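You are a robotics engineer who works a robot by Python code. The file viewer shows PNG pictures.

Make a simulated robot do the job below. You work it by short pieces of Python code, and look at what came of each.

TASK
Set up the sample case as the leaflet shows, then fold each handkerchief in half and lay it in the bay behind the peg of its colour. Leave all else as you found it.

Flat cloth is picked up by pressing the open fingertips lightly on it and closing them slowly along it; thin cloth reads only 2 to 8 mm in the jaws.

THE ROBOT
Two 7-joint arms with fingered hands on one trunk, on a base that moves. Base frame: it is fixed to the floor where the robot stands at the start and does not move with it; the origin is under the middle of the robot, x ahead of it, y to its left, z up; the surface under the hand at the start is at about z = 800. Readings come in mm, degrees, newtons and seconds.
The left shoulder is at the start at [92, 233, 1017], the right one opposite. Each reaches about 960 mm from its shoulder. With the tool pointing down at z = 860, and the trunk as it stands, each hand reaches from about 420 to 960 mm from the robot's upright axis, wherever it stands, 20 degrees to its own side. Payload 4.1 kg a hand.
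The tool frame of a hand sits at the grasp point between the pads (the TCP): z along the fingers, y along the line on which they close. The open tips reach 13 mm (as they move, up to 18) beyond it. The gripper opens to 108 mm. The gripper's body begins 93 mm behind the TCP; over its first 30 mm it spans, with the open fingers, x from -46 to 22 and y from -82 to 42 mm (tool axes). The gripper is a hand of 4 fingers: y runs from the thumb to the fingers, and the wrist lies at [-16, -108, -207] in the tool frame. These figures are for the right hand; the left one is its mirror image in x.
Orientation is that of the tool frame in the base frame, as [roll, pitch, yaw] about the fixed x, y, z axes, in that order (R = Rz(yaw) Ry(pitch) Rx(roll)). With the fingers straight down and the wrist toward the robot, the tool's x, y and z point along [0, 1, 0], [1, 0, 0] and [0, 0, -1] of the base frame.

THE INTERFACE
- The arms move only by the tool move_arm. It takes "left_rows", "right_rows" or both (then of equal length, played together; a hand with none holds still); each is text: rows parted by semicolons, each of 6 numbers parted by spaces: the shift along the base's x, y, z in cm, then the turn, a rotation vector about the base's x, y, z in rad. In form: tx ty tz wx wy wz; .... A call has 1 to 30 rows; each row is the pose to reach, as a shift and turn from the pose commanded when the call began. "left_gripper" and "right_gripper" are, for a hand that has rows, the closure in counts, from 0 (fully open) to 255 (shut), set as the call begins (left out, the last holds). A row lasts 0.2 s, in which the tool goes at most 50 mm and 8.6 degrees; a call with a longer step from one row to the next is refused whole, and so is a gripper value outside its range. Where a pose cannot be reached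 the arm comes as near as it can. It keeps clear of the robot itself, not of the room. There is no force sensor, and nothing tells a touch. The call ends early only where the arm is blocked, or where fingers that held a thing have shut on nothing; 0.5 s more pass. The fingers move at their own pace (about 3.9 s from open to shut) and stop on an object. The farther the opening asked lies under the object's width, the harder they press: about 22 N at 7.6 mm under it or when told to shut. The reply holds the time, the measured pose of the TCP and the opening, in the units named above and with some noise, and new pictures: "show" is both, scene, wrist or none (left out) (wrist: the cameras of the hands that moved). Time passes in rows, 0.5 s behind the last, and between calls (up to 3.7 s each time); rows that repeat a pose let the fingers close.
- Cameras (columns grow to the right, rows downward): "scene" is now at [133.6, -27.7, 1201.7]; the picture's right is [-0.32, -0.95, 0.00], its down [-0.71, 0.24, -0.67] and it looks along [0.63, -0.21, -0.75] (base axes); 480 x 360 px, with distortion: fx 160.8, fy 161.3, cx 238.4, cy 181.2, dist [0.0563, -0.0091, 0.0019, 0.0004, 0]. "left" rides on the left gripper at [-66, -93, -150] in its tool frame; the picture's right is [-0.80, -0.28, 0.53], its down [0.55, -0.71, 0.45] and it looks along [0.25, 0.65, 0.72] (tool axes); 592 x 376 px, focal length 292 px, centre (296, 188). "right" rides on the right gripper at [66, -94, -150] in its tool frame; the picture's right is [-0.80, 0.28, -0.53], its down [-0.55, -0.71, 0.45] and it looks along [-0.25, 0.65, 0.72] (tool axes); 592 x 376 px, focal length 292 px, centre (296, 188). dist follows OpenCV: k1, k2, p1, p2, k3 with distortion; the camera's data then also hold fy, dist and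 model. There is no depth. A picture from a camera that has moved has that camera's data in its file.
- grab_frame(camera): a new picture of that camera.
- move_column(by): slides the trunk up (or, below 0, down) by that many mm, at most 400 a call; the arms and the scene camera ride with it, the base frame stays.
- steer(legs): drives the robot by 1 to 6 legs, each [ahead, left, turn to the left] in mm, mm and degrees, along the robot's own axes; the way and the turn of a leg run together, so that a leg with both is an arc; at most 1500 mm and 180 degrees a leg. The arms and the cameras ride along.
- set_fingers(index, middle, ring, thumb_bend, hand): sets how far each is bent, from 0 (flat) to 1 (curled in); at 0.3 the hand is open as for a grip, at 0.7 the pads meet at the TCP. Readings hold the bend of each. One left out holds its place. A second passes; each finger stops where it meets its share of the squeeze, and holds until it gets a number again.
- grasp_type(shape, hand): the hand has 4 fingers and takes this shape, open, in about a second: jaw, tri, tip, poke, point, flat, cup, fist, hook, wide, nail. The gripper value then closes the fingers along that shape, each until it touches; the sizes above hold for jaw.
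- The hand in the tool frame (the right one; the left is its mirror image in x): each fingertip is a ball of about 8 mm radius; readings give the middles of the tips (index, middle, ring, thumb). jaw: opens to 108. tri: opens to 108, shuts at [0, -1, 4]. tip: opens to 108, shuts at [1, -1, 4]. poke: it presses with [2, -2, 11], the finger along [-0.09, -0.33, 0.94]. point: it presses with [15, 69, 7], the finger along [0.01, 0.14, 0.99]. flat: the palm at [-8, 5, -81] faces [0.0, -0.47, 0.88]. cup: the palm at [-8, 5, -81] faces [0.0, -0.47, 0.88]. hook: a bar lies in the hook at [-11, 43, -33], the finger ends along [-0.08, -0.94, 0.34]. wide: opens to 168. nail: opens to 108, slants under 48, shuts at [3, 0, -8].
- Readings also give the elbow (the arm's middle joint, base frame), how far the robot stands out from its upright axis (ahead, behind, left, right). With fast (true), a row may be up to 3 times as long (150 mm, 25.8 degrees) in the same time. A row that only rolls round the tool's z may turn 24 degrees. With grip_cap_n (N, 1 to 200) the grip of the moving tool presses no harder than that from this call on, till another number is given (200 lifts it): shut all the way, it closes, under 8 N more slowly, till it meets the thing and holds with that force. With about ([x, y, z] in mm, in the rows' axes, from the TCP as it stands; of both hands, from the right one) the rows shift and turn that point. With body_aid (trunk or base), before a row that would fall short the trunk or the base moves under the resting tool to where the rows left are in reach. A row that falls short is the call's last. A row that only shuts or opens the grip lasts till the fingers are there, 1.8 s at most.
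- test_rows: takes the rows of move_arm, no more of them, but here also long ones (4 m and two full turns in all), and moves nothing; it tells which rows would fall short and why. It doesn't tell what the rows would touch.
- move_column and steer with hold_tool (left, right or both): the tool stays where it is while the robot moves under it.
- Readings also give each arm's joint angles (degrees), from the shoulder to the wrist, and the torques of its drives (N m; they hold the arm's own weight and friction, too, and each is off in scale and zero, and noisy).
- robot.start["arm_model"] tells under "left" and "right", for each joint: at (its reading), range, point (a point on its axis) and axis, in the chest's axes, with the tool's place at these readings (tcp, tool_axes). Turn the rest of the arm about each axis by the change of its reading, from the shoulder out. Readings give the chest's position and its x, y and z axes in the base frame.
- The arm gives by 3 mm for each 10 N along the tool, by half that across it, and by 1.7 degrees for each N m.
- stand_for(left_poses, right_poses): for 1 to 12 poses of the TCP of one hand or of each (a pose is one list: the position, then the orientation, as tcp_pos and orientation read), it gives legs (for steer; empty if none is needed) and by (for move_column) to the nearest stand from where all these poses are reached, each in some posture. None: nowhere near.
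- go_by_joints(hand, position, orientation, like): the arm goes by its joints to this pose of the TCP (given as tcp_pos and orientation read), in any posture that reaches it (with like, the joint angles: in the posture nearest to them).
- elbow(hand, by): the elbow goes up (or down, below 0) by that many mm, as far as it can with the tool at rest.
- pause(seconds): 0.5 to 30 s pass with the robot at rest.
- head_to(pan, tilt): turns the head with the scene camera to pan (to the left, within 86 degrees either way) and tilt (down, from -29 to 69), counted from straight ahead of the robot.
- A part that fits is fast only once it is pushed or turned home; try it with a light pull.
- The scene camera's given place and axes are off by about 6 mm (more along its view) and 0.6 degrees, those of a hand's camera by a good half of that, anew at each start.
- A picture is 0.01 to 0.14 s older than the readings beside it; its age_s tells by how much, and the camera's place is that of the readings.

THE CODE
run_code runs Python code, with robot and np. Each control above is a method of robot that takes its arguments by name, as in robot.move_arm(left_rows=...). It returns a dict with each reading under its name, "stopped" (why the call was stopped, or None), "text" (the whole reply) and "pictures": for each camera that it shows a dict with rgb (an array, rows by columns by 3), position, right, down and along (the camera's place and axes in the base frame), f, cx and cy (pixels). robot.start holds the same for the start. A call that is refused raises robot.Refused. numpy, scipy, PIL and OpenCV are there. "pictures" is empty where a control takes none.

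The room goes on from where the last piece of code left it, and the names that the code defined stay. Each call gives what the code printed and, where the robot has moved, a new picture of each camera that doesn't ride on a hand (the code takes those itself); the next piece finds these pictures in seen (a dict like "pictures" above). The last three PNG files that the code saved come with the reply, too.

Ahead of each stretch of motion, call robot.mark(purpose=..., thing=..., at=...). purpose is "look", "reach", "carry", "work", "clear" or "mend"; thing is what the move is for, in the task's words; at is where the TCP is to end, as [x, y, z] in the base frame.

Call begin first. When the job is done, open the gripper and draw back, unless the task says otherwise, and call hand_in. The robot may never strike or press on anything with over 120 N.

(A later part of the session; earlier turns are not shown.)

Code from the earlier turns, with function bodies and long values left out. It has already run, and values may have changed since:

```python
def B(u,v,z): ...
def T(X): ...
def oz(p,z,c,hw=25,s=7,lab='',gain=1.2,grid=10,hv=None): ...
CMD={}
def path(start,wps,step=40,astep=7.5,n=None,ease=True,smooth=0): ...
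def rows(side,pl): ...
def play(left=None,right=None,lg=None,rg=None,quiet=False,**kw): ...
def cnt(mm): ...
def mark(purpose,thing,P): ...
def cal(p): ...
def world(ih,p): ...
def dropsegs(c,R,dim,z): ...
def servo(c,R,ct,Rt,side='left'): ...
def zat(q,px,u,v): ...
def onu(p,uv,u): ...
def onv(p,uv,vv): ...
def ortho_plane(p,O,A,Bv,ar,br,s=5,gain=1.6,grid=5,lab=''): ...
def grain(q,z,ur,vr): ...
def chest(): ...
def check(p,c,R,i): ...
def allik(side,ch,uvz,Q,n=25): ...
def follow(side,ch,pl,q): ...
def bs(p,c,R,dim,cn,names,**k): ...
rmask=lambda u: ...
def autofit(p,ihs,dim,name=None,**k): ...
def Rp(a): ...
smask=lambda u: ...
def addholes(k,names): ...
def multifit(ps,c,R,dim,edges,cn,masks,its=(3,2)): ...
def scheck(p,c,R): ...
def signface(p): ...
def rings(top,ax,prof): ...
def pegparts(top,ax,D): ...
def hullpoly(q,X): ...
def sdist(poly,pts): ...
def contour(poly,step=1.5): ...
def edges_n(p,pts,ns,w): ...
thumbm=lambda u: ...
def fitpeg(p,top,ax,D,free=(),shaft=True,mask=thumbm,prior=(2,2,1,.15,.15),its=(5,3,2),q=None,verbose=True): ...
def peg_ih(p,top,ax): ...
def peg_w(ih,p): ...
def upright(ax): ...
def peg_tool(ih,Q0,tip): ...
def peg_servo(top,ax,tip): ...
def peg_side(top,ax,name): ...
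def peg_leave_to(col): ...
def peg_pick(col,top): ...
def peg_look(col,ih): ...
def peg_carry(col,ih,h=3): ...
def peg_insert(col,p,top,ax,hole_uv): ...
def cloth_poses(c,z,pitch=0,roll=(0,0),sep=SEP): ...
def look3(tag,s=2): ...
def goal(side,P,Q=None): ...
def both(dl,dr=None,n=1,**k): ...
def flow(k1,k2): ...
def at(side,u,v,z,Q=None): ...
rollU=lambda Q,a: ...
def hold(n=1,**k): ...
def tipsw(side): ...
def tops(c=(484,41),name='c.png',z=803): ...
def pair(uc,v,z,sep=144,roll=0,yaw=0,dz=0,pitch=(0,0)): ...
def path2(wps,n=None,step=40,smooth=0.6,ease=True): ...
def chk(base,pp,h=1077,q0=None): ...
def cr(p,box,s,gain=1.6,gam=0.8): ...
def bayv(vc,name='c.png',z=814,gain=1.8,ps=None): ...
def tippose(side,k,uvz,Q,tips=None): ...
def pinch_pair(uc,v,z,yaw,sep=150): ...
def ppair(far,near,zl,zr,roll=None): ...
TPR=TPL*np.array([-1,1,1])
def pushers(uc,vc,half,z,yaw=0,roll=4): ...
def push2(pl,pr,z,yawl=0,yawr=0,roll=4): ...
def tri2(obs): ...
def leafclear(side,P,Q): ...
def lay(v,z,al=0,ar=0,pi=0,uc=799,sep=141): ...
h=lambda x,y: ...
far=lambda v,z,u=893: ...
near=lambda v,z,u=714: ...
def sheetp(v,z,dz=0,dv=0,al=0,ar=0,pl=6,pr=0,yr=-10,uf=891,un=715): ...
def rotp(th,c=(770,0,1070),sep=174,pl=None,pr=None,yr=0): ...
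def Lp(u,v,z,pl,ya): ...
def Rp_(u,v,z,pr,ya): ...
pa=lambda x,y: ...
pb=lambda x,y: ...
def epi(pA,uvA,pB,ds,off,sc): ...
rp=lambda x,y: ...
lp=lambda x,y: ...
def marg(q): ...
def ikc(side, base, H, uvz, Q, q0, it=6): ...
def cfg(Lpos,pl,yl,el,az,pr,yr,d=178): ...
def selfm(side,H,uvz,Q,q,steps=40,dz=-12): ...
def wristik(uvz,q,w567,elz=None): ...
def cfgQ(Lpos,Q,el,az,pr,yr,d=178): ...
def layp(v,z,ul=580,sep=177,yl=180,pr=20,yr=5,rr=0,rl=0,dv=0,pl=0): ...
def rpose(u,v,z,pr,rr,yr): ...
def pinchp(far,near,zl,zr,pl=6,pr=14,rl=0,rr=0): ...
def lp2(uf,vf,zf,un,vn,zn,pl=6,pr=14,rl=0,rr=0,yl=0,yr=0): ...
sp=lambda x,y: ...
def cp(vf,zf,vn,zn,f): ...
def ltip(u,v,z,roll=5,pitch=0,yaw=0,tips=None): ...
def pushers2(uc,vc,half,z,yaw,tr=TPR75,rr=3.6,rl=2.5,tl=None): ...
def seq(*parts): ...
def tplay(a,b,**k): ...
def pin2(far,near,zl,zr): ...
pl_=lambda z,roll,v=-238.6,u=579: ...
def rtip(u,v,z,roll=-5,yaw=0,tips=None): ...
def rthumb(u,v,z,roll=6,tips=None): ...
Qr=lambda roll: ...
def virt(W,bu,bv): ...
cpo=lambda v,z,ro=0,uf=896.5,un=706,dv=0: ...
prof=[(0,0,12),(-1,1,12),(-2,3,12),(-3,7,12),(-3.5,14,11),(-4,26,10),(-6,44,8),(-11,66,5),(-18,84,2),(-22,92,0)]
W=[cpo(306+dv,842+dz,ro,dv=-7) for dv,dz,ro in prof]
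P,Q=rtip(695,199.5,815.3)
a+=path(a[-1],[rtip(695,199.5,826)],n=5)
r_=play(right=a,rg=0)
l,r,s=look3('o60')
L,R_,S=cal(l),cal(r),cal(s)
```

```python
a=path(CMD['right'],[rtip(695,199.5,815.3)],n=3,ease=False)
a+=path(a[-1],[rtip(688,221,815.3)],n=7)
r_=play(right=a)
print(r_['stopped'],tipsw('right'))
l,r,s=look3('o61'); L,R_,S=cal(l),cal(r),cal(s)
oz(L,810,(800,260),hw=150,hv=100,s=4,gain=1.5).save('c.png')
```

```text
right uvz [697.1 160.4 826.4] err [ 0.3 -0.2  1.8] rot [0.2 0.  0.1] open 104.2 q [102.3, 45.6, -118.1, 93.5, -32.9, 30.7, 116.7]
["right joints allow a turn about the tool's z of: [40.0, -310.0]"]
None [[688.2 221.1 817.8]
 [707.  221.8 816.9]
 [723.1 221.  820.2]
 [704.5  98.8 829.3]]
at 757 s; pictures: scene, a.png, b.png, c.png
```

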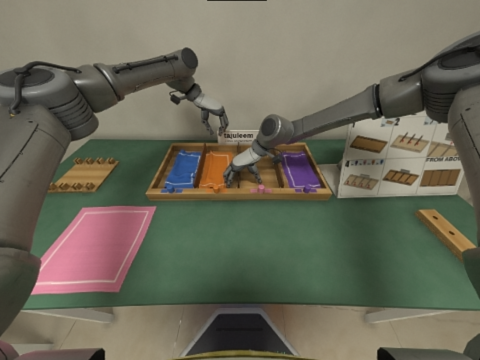

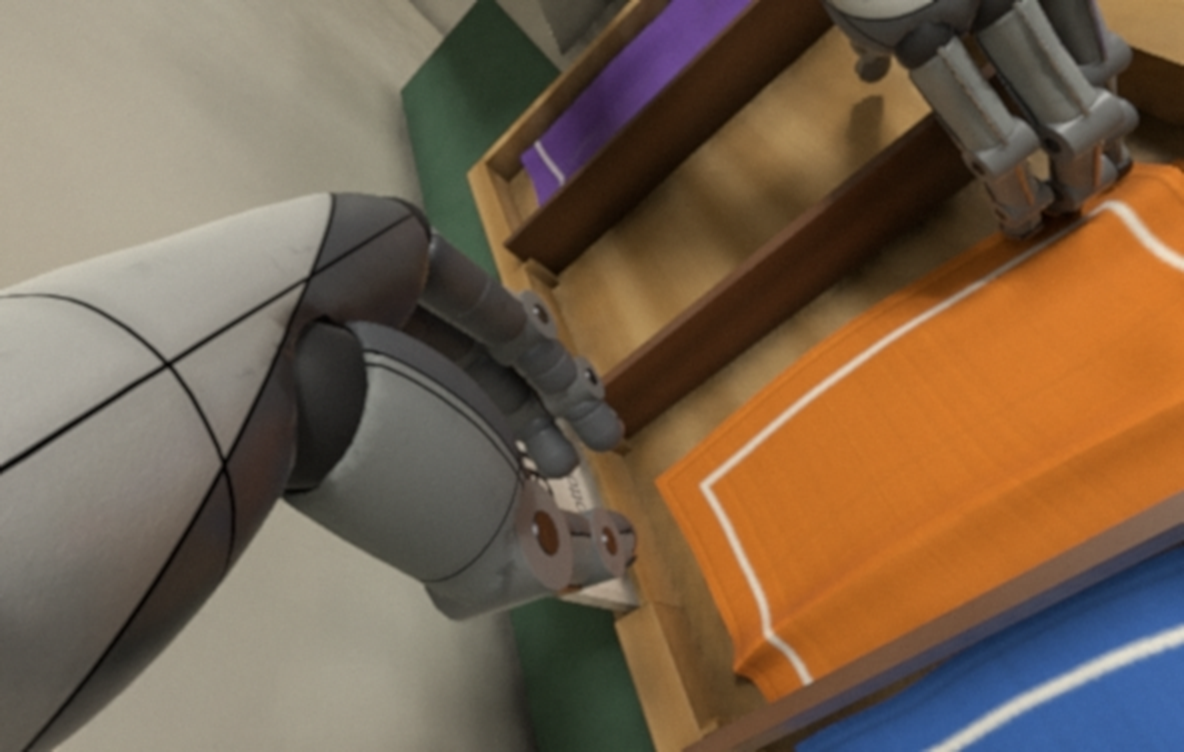

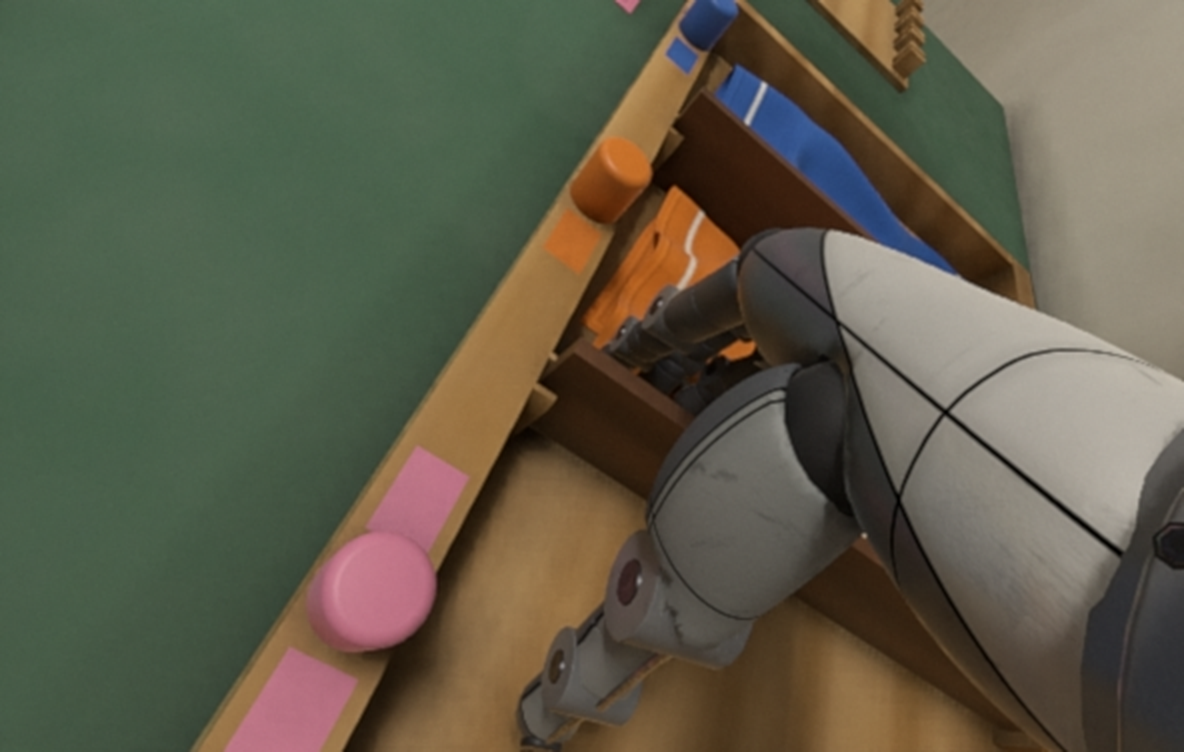

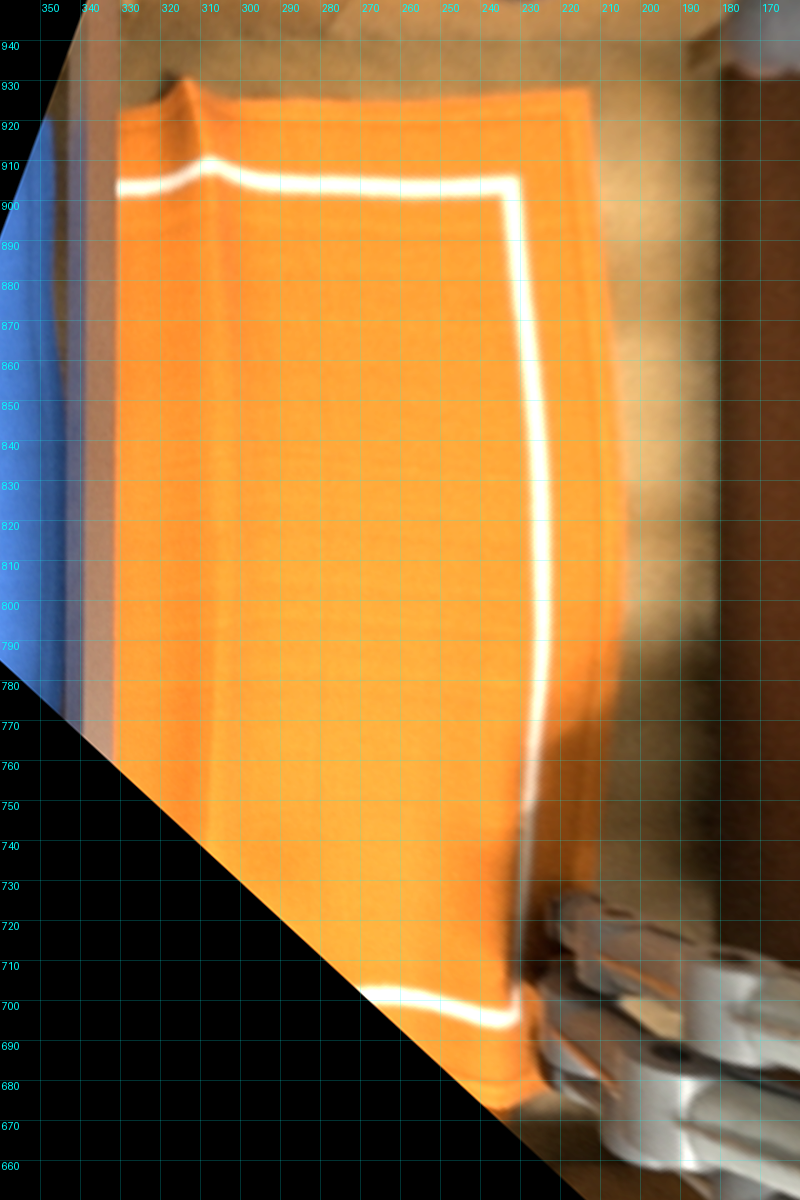

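```python
a=path(CMD['right'],[rtip(688,221,830),rtip(690,215,885)],n=5)
r_=play(right=a)
l,r,s=look3('o62'); L,R_,S=cal(l),cal(r),cal(s)
oz(L,810,(800,260),hw=150,hv=100,s=4,gain=1.5).save('a.png')
oz(R_,810,(740,260),hw=90,hv=100,s=5,gain=1.5).save('c.png')
```

```text
right uvz [698.3 154.9 894.8] err [-0.5  0.3  0.5] rot [-0.  -0.   0.2] open 104.2 q [108.5, 48.9, -117.1, 94.4, -31.0, 36.9, 118.5]
["right joints allow a turn about the tool's z of: [40.0, -320.0]"]
at 758 s; pictures: scene, b.png, a.png, c.png
```

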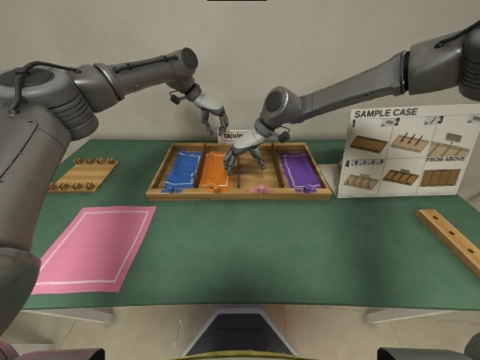

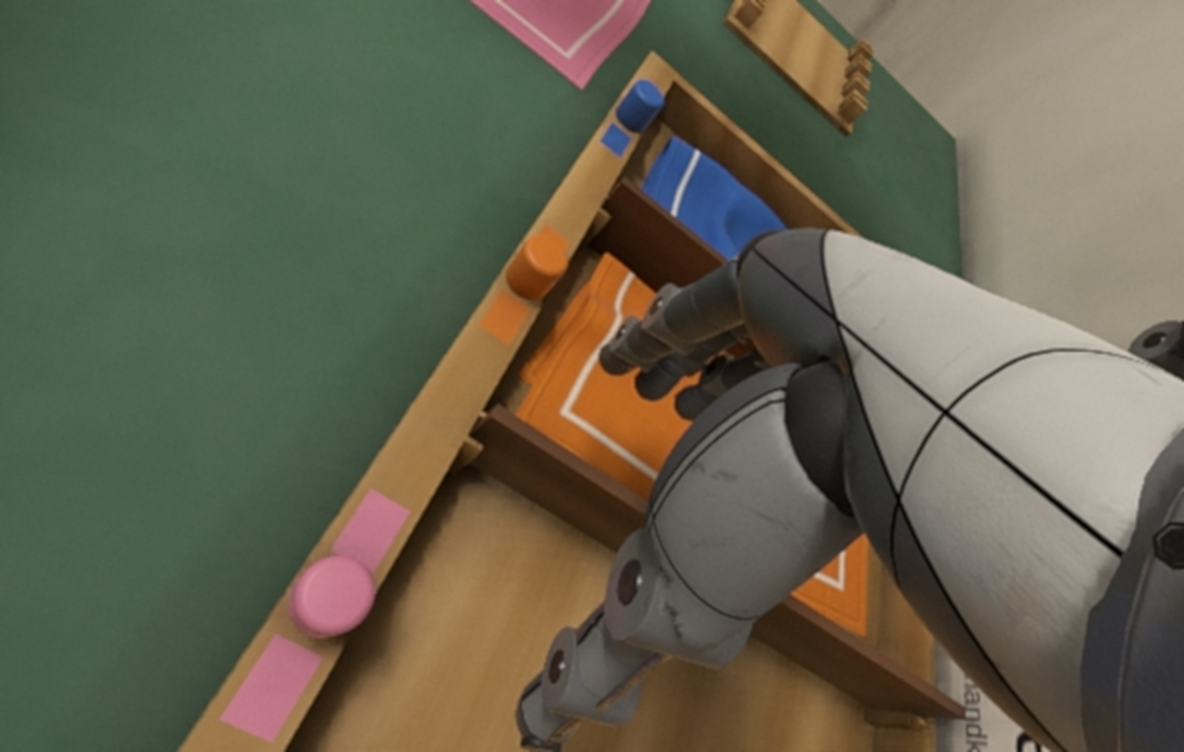

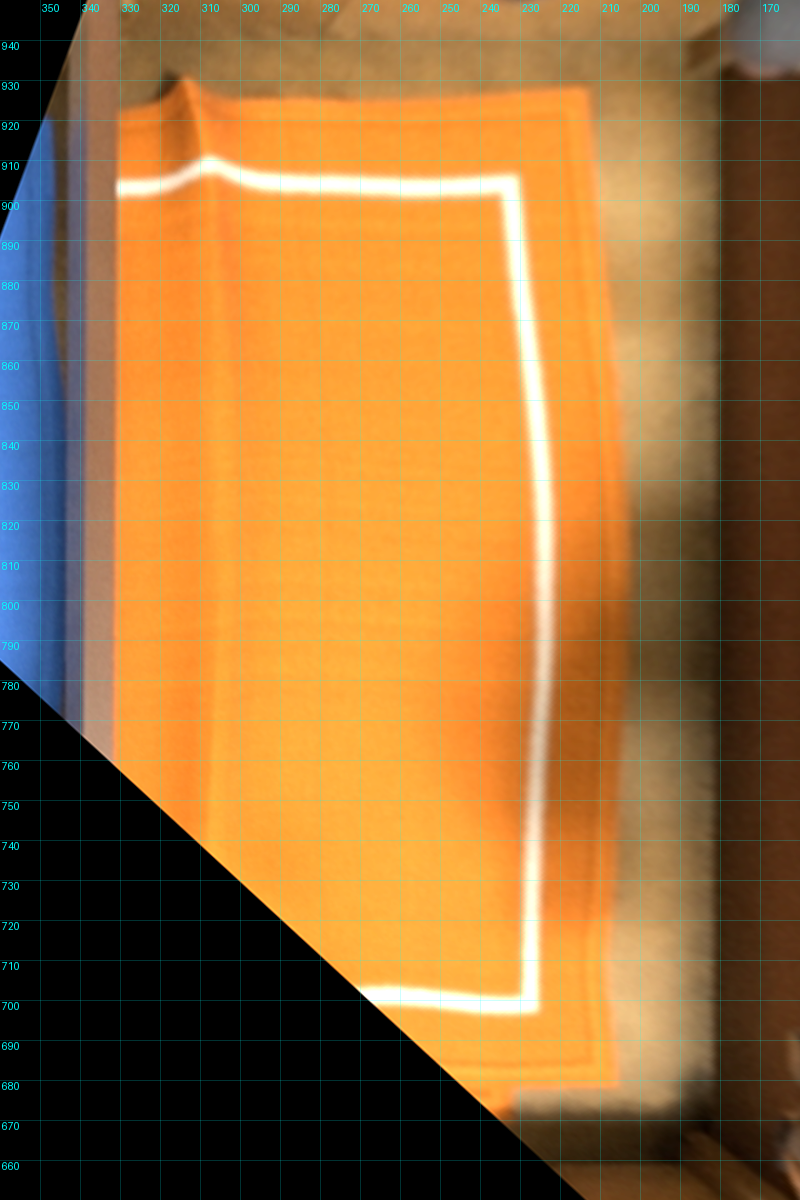

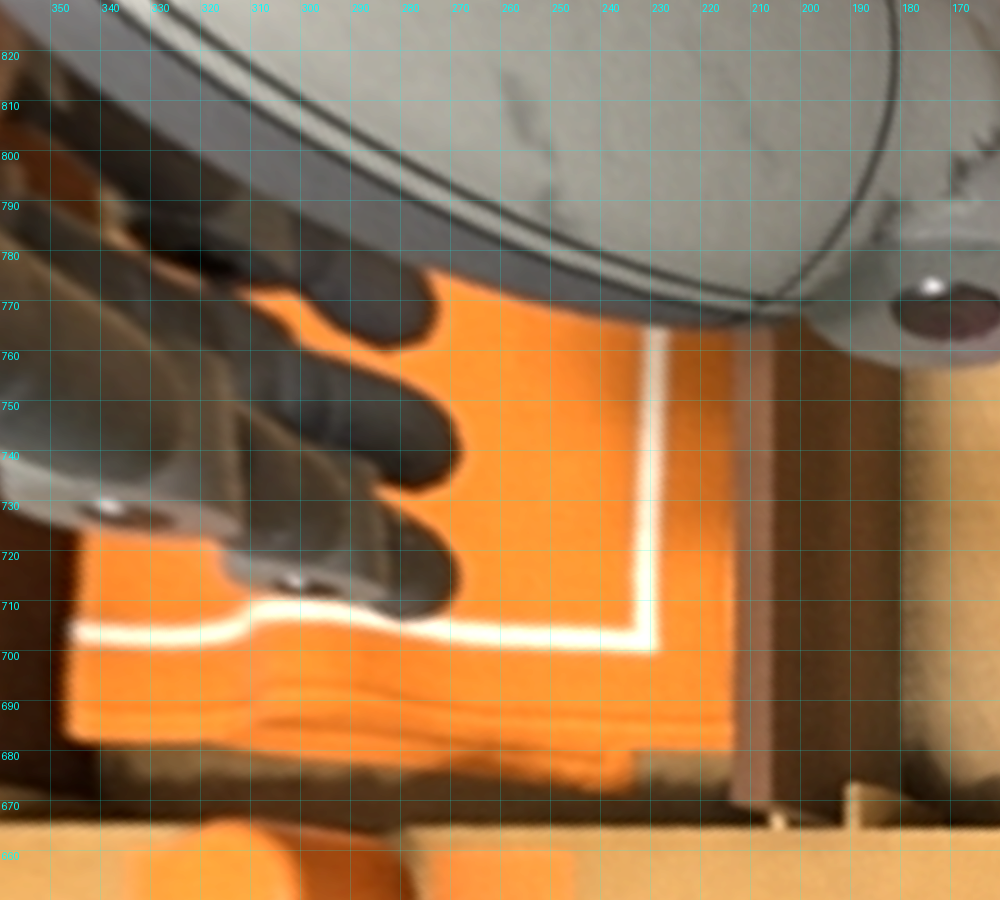

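```python
mark('mend','orange handkerchief',rtip(692,231,816.3)[0])
a=path(CMD['right'],[rtip(692,244,845),rtip(692,245,825)],n=5,smooth=0.3)
a+=path(a[-1],[rtip(692,245,816.3)],n=2,ease=False)
a+=path(a[-1],[rtip(693,231,816.3)],n=5)
a+=path(a[-1],[rtip(693,230,824),rtip(692,204,832),rtip(692,199.5,828)],n=5,smooth=0.3)
r_=play(right=a)
print(r_['stopped'],tipsw('right'))
l,r,s=look3('o63'); L,R_,S=cal(l),cal(r),cal(s)
oz(L,810,(800,260),hw=150,hv=100,s=4,gain=1.5).save('a.png')
oz(R_,810,(740,260),hw=90,hv=100,s=5,gain=1.5).save('c.png')
```

```text
right uvz [700.9 138.9 837.8] err [ 0.1 -0.2  0.5] rot [-0.  -0.   0.2] open 104.2 q [102.7, 48.5, -117.9, 94.0, -32.7, 33.1, 115.2]
["right joints allow a turn about the tool's z of: [40.0, -310.0]"]
None [[691.9 199.5 829. ]
 [710.7 200.3 828.1]
 [726.8 199.6 831.4]
 [708.4  77.4 840.9]]
at 762 s; pictures: scene, b.png, a.png, c.png
```

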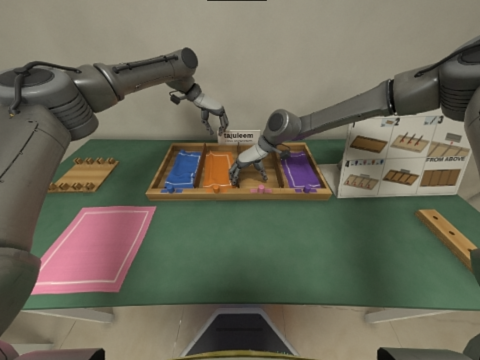

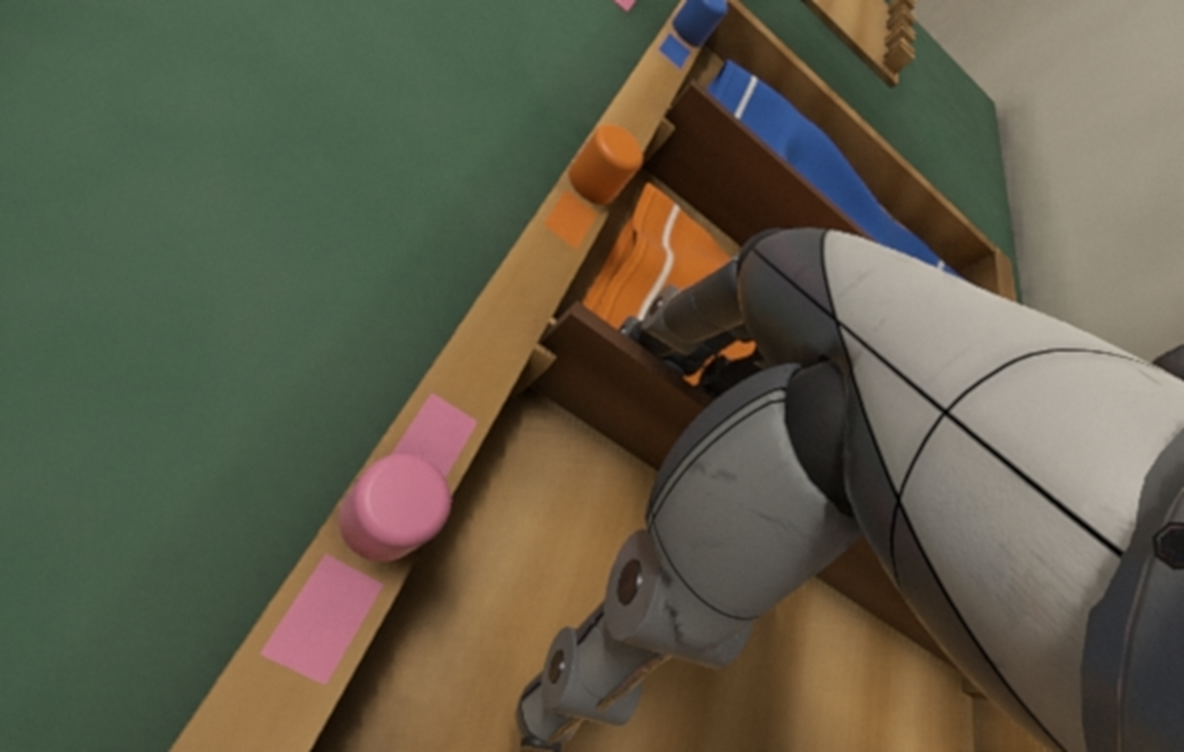

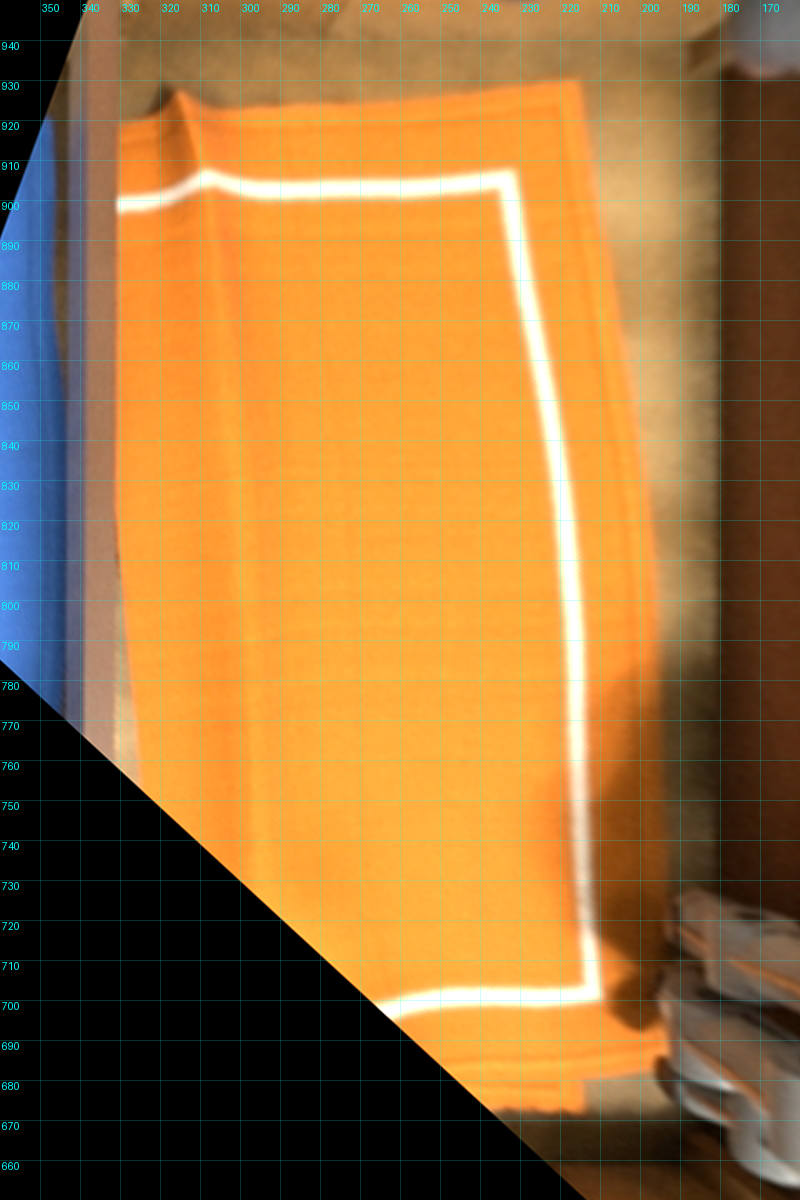

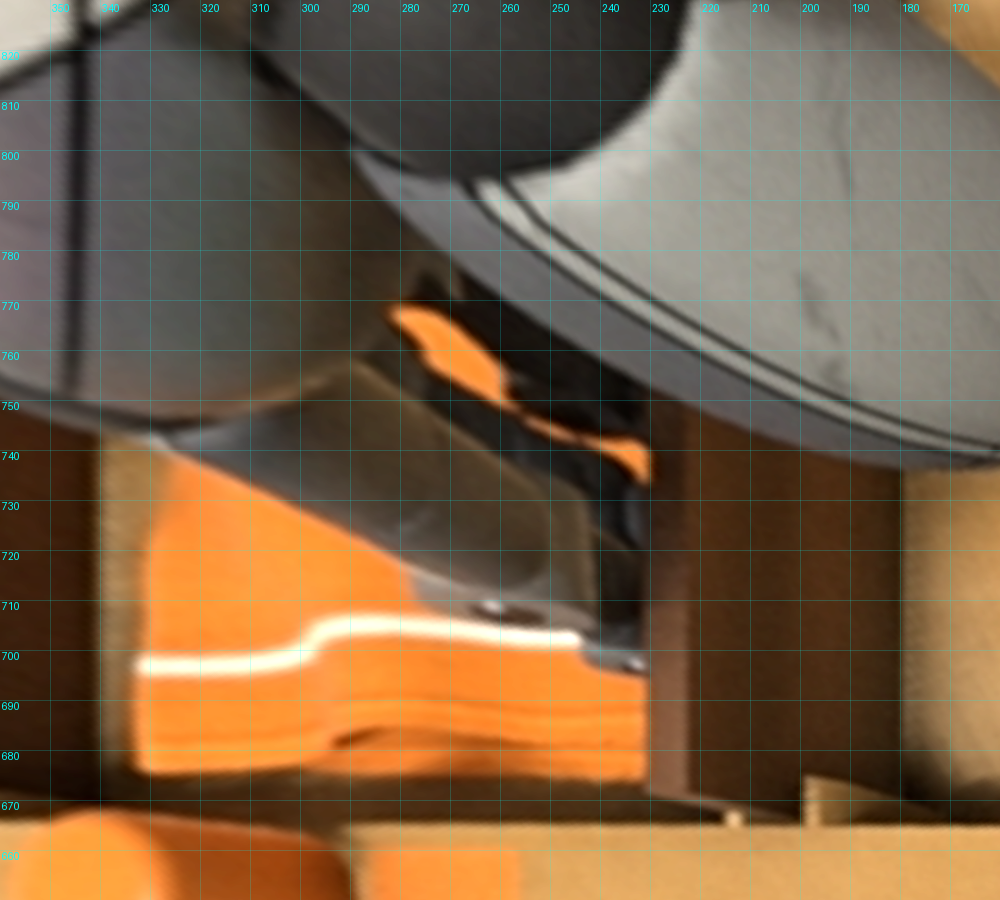

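```python
a=path(CMD['right'],[rtip(692,198,815.3)],n=3,ease=False)
a+=path(a[-1],[rtip(687,214,815.3)],n=7)
a+=path(a[-1],[rtip(687,214,830),rtip(690,212,885)],n=5)
r_=play(right=a)
print(r_['stopped'],tipsw('right'))
l,r,s=look3('o64'); L,R_,S=cal(l),cal(r),cal(s)
oz(L,810,(800,260),hw=150,hv=100,s=4,gain=1.5).save('a.png')
oz(R_,810,(740,260),hw=90,hv=100,s=5,gain=1.5).save('c.png')
```

```text
right uvz [699.3 152.  894.9] err [0.5 0.4 0.6] rot [-0.  -0.   0.2] open 104.2 q [108.4, 49.3, -117.1, 94.4, -31.0, 37.1, 118.2]
["right joints allow a turn about the tool's z of: [40.0, -320.0]"]
None [[690.  212.7 885.6]
 [709.1 213.4 885.2]
 [725.2 212.7 888.5]
 [706.8  90.5 898. ]]
at 765 s; pictures: scene, b.png, a.png, c.png
```

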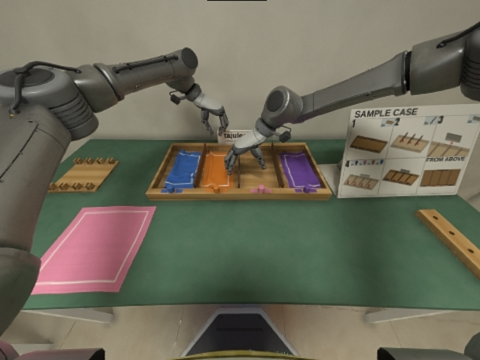

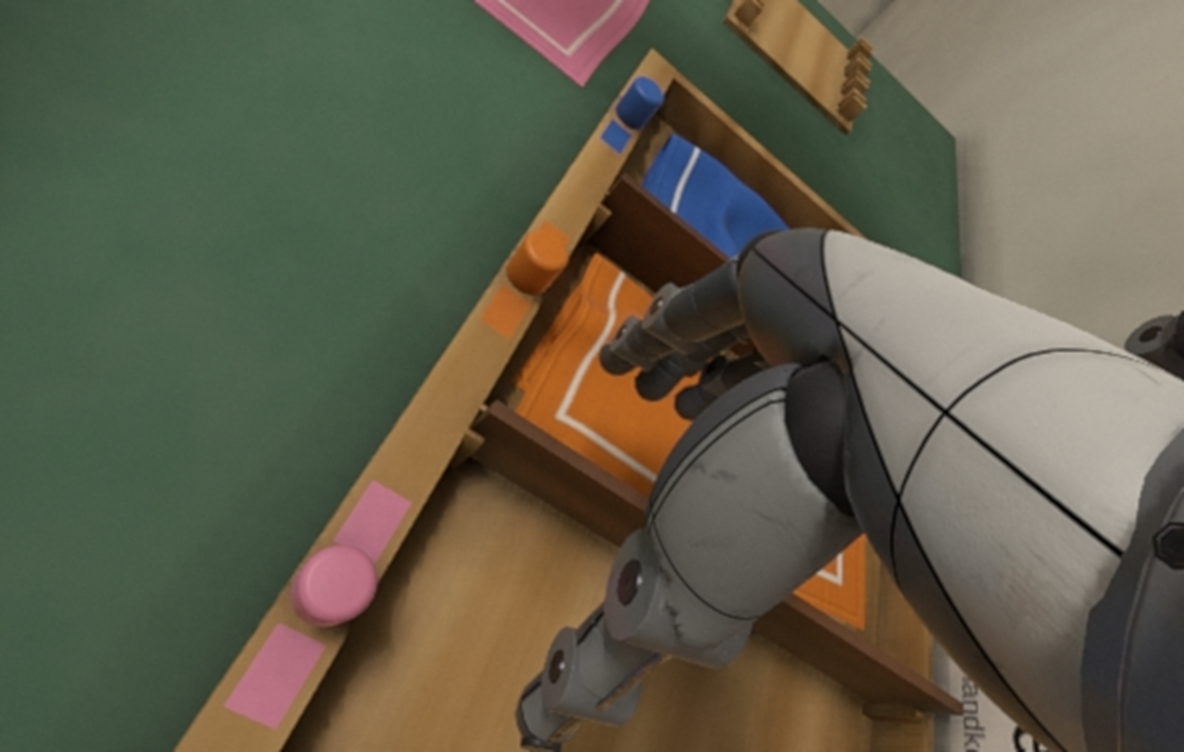

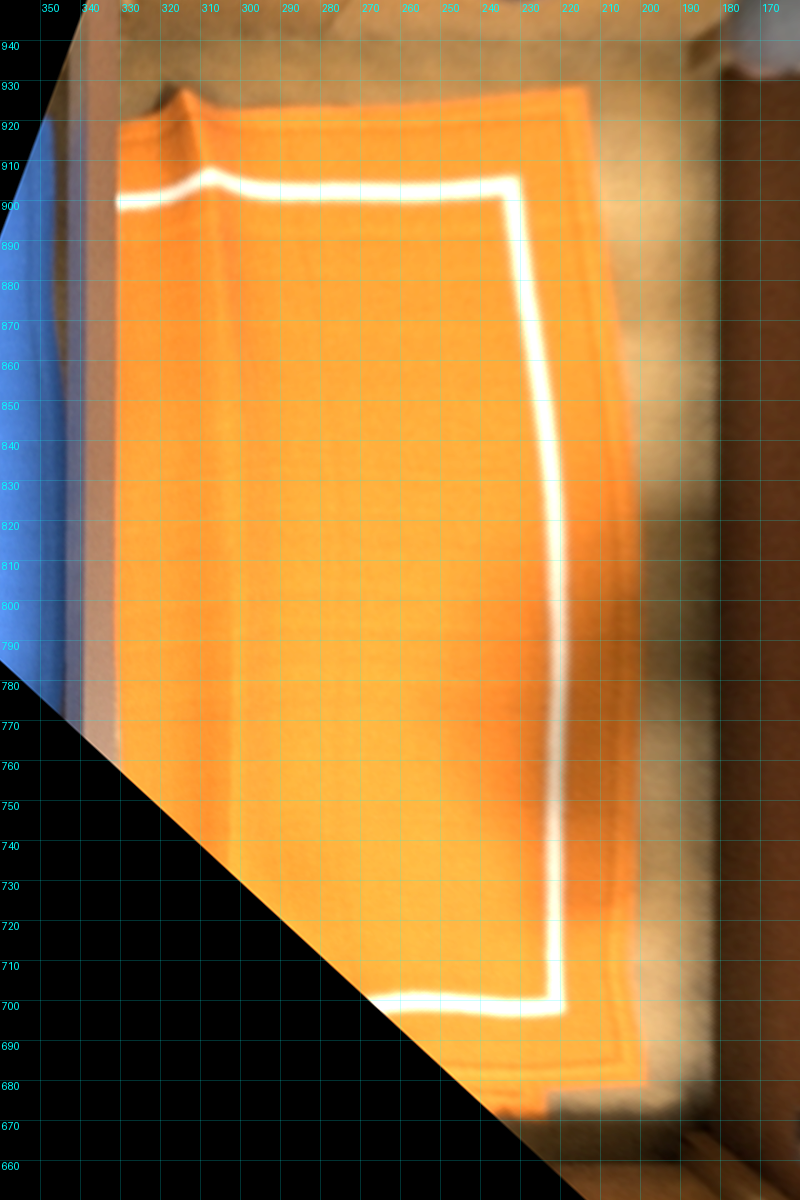

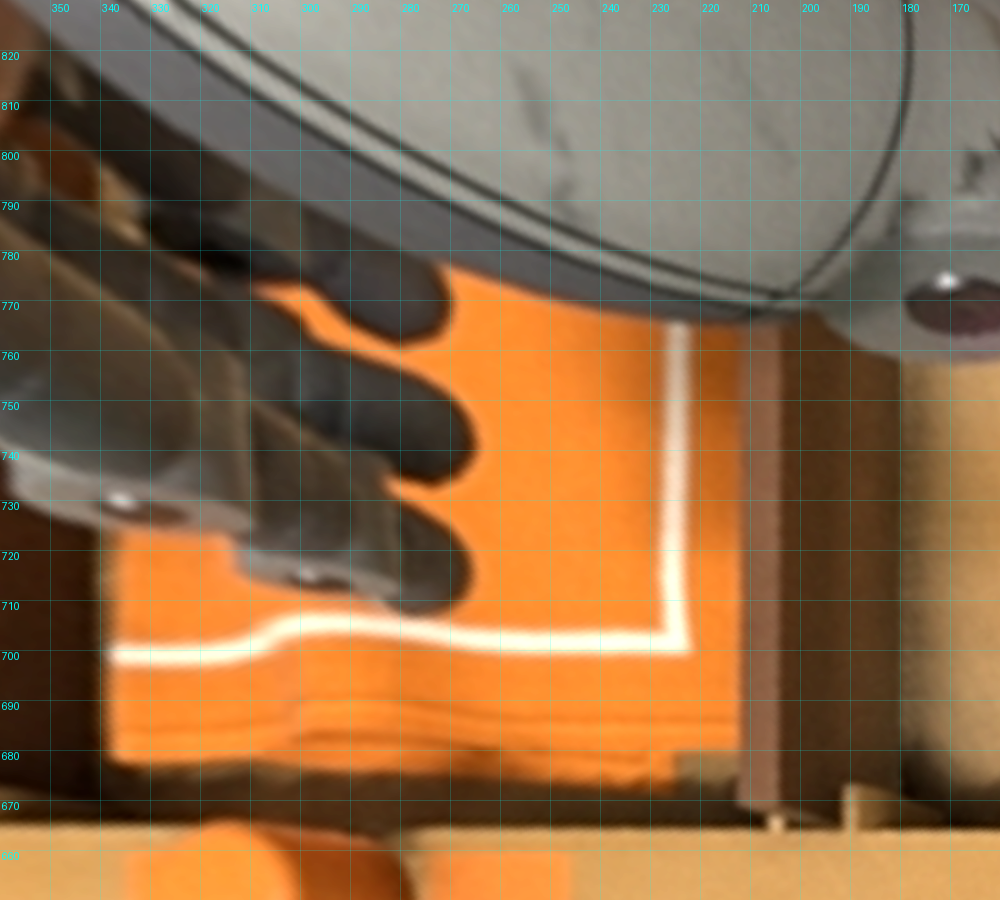

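```python
a=path(CMD['right'],[rtip(692,204,845),rtip(692,203.5,825)],n=5,smooth=0.3)
a+=path(a[-1],[rtip(692,203.5,815.3)],n=2,ease=False)
a+=path(a[-1],[rtip(686,227,815.3)],n=9)
r_=play(right=a)
print(r_['stopped'],tipsw('right'))
l,r,s=look3('o65'); L,R_,S=cal(l),cal(r),cal(s)
oz(L,810,(800,260),hw=150,hv=100,s=4,gain=1.5).save('a.png')
cr(r,(270,70,410,210),7,1.5).save('b.png')
cr(s,(190,140,260,200),14,1.3).save('c.png')
```

```text
right uvz [695.  166.8 826.5] err [0.2 0.3 1.9] rot [0.2 0.  0.1] open 104.2 q [102.7, 44.8, -118.2, 93.7, -32.8, 30.2, 117.3]
["right joints allow a turn about the tool's z of: [40.0, -310.0]"]
None [[685.8 227.6 817.4]
 [704.1 227.9 817. ]
 [721.  227.5 820.3]
 [702.4 105.3 829.4]]
at 769 s; pictures: scene, a.png, b.png, c.png
```

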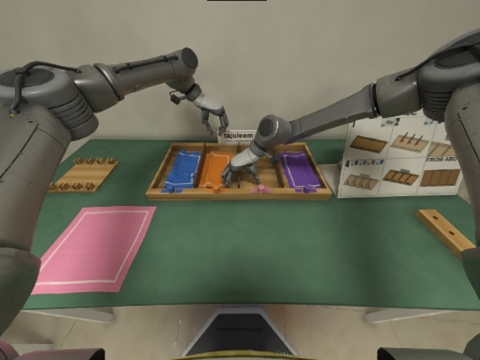

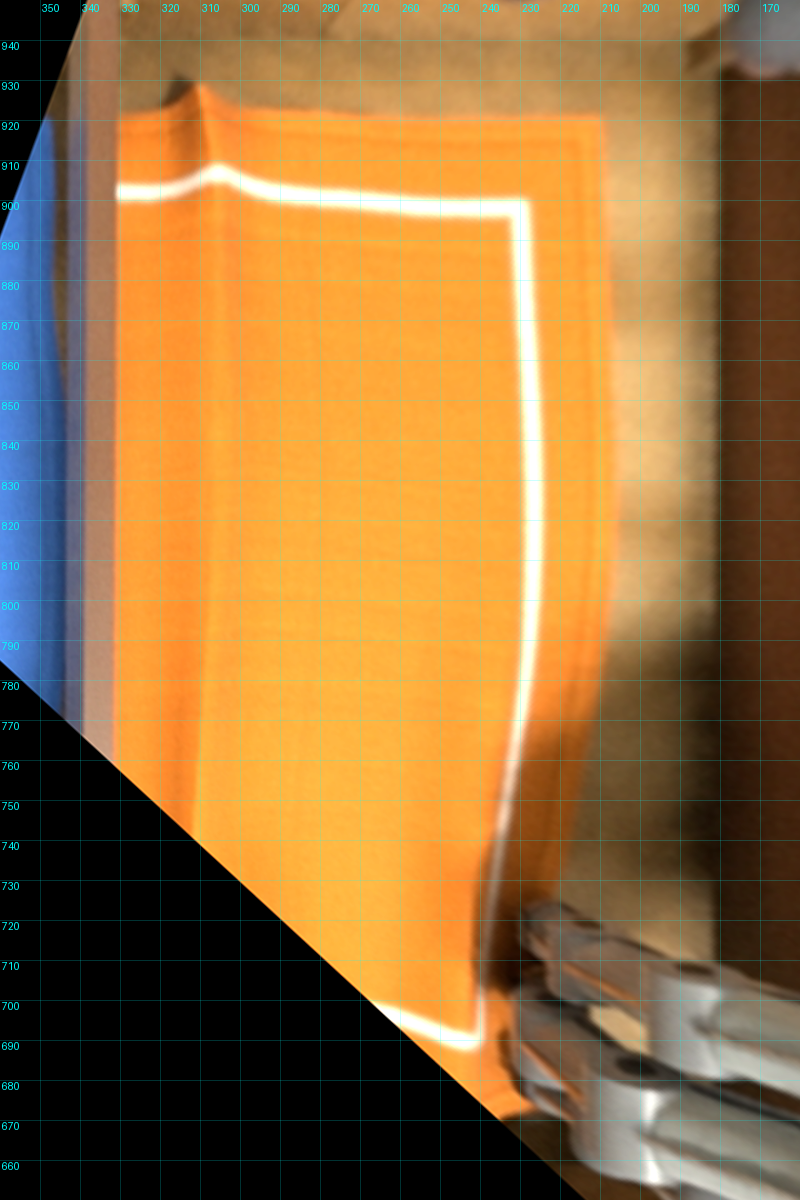

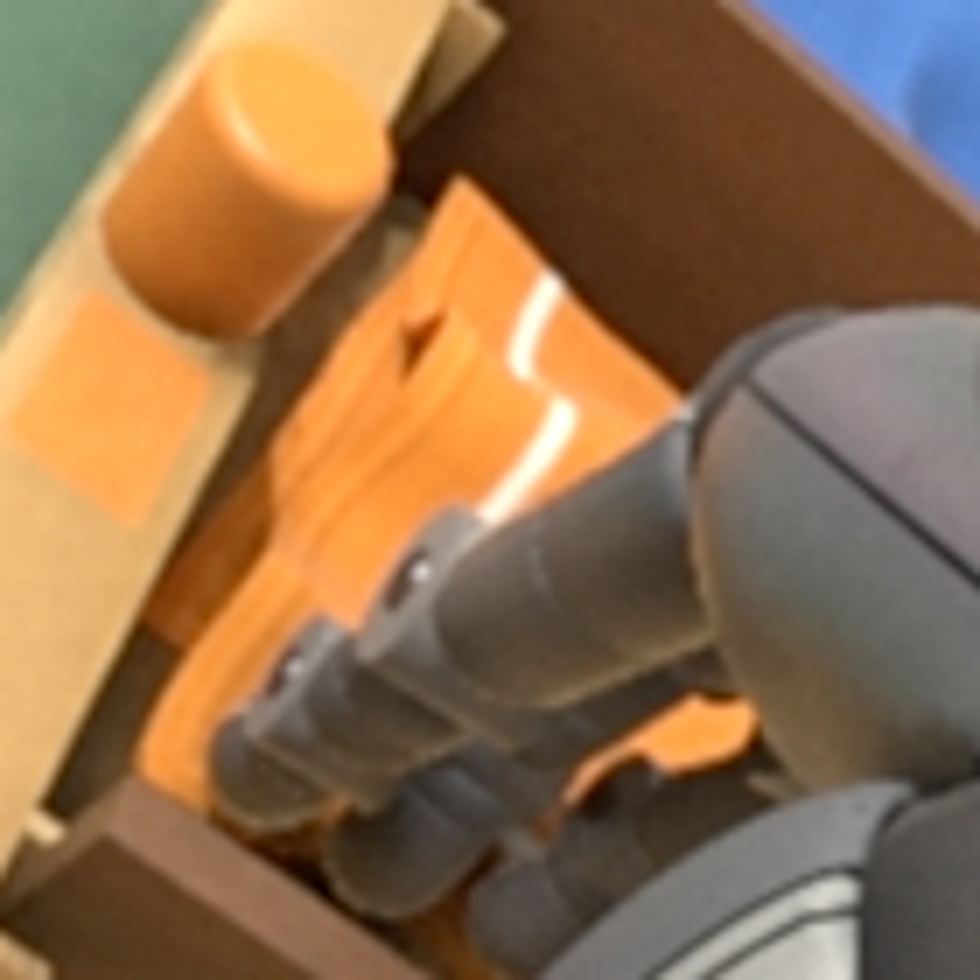

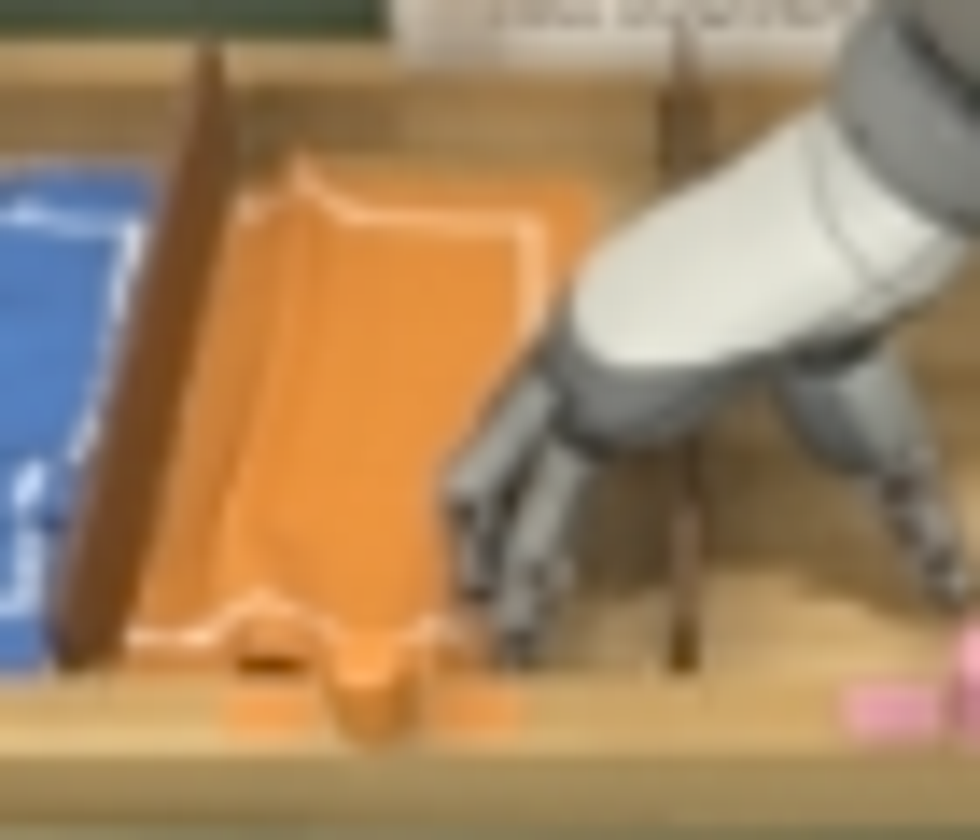

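```python
mark('clear','orange handkerchief',rtip(690,215,890)[0])
a=path(CMD['right'],[rtip(686,227,822),rtip(686,227,835),rtip(690,215,890)],n=6)
r_=play(right=a)
l,r,s=look3('o66'); L,R_,S=cal(l),cal(r),cal(s)
oz(L,810,(800,260),hw=150,hv=100,s=4,gain=1.5).save('a.png')
oz(R_,810,(740,260),hw=90,hv=100,s=5,gain=1.5).save('b.png')
cr(s,(190,140,260,200),14,1.3).save('c.png')
```

```text
right uvz [699.  154.8 899.5] err [0.2 0.2 0.2] rot [-0.  -0.   0.2] open 104.2 q [109.0, 49.1, -117.0, 94.3, -30.7, 37.3, 118.5]
["right joints allow a turn about the tool's z of: [40.0, -320.0]"]
at 770 s; pictures: scene, a.png, b.png, c.png
```

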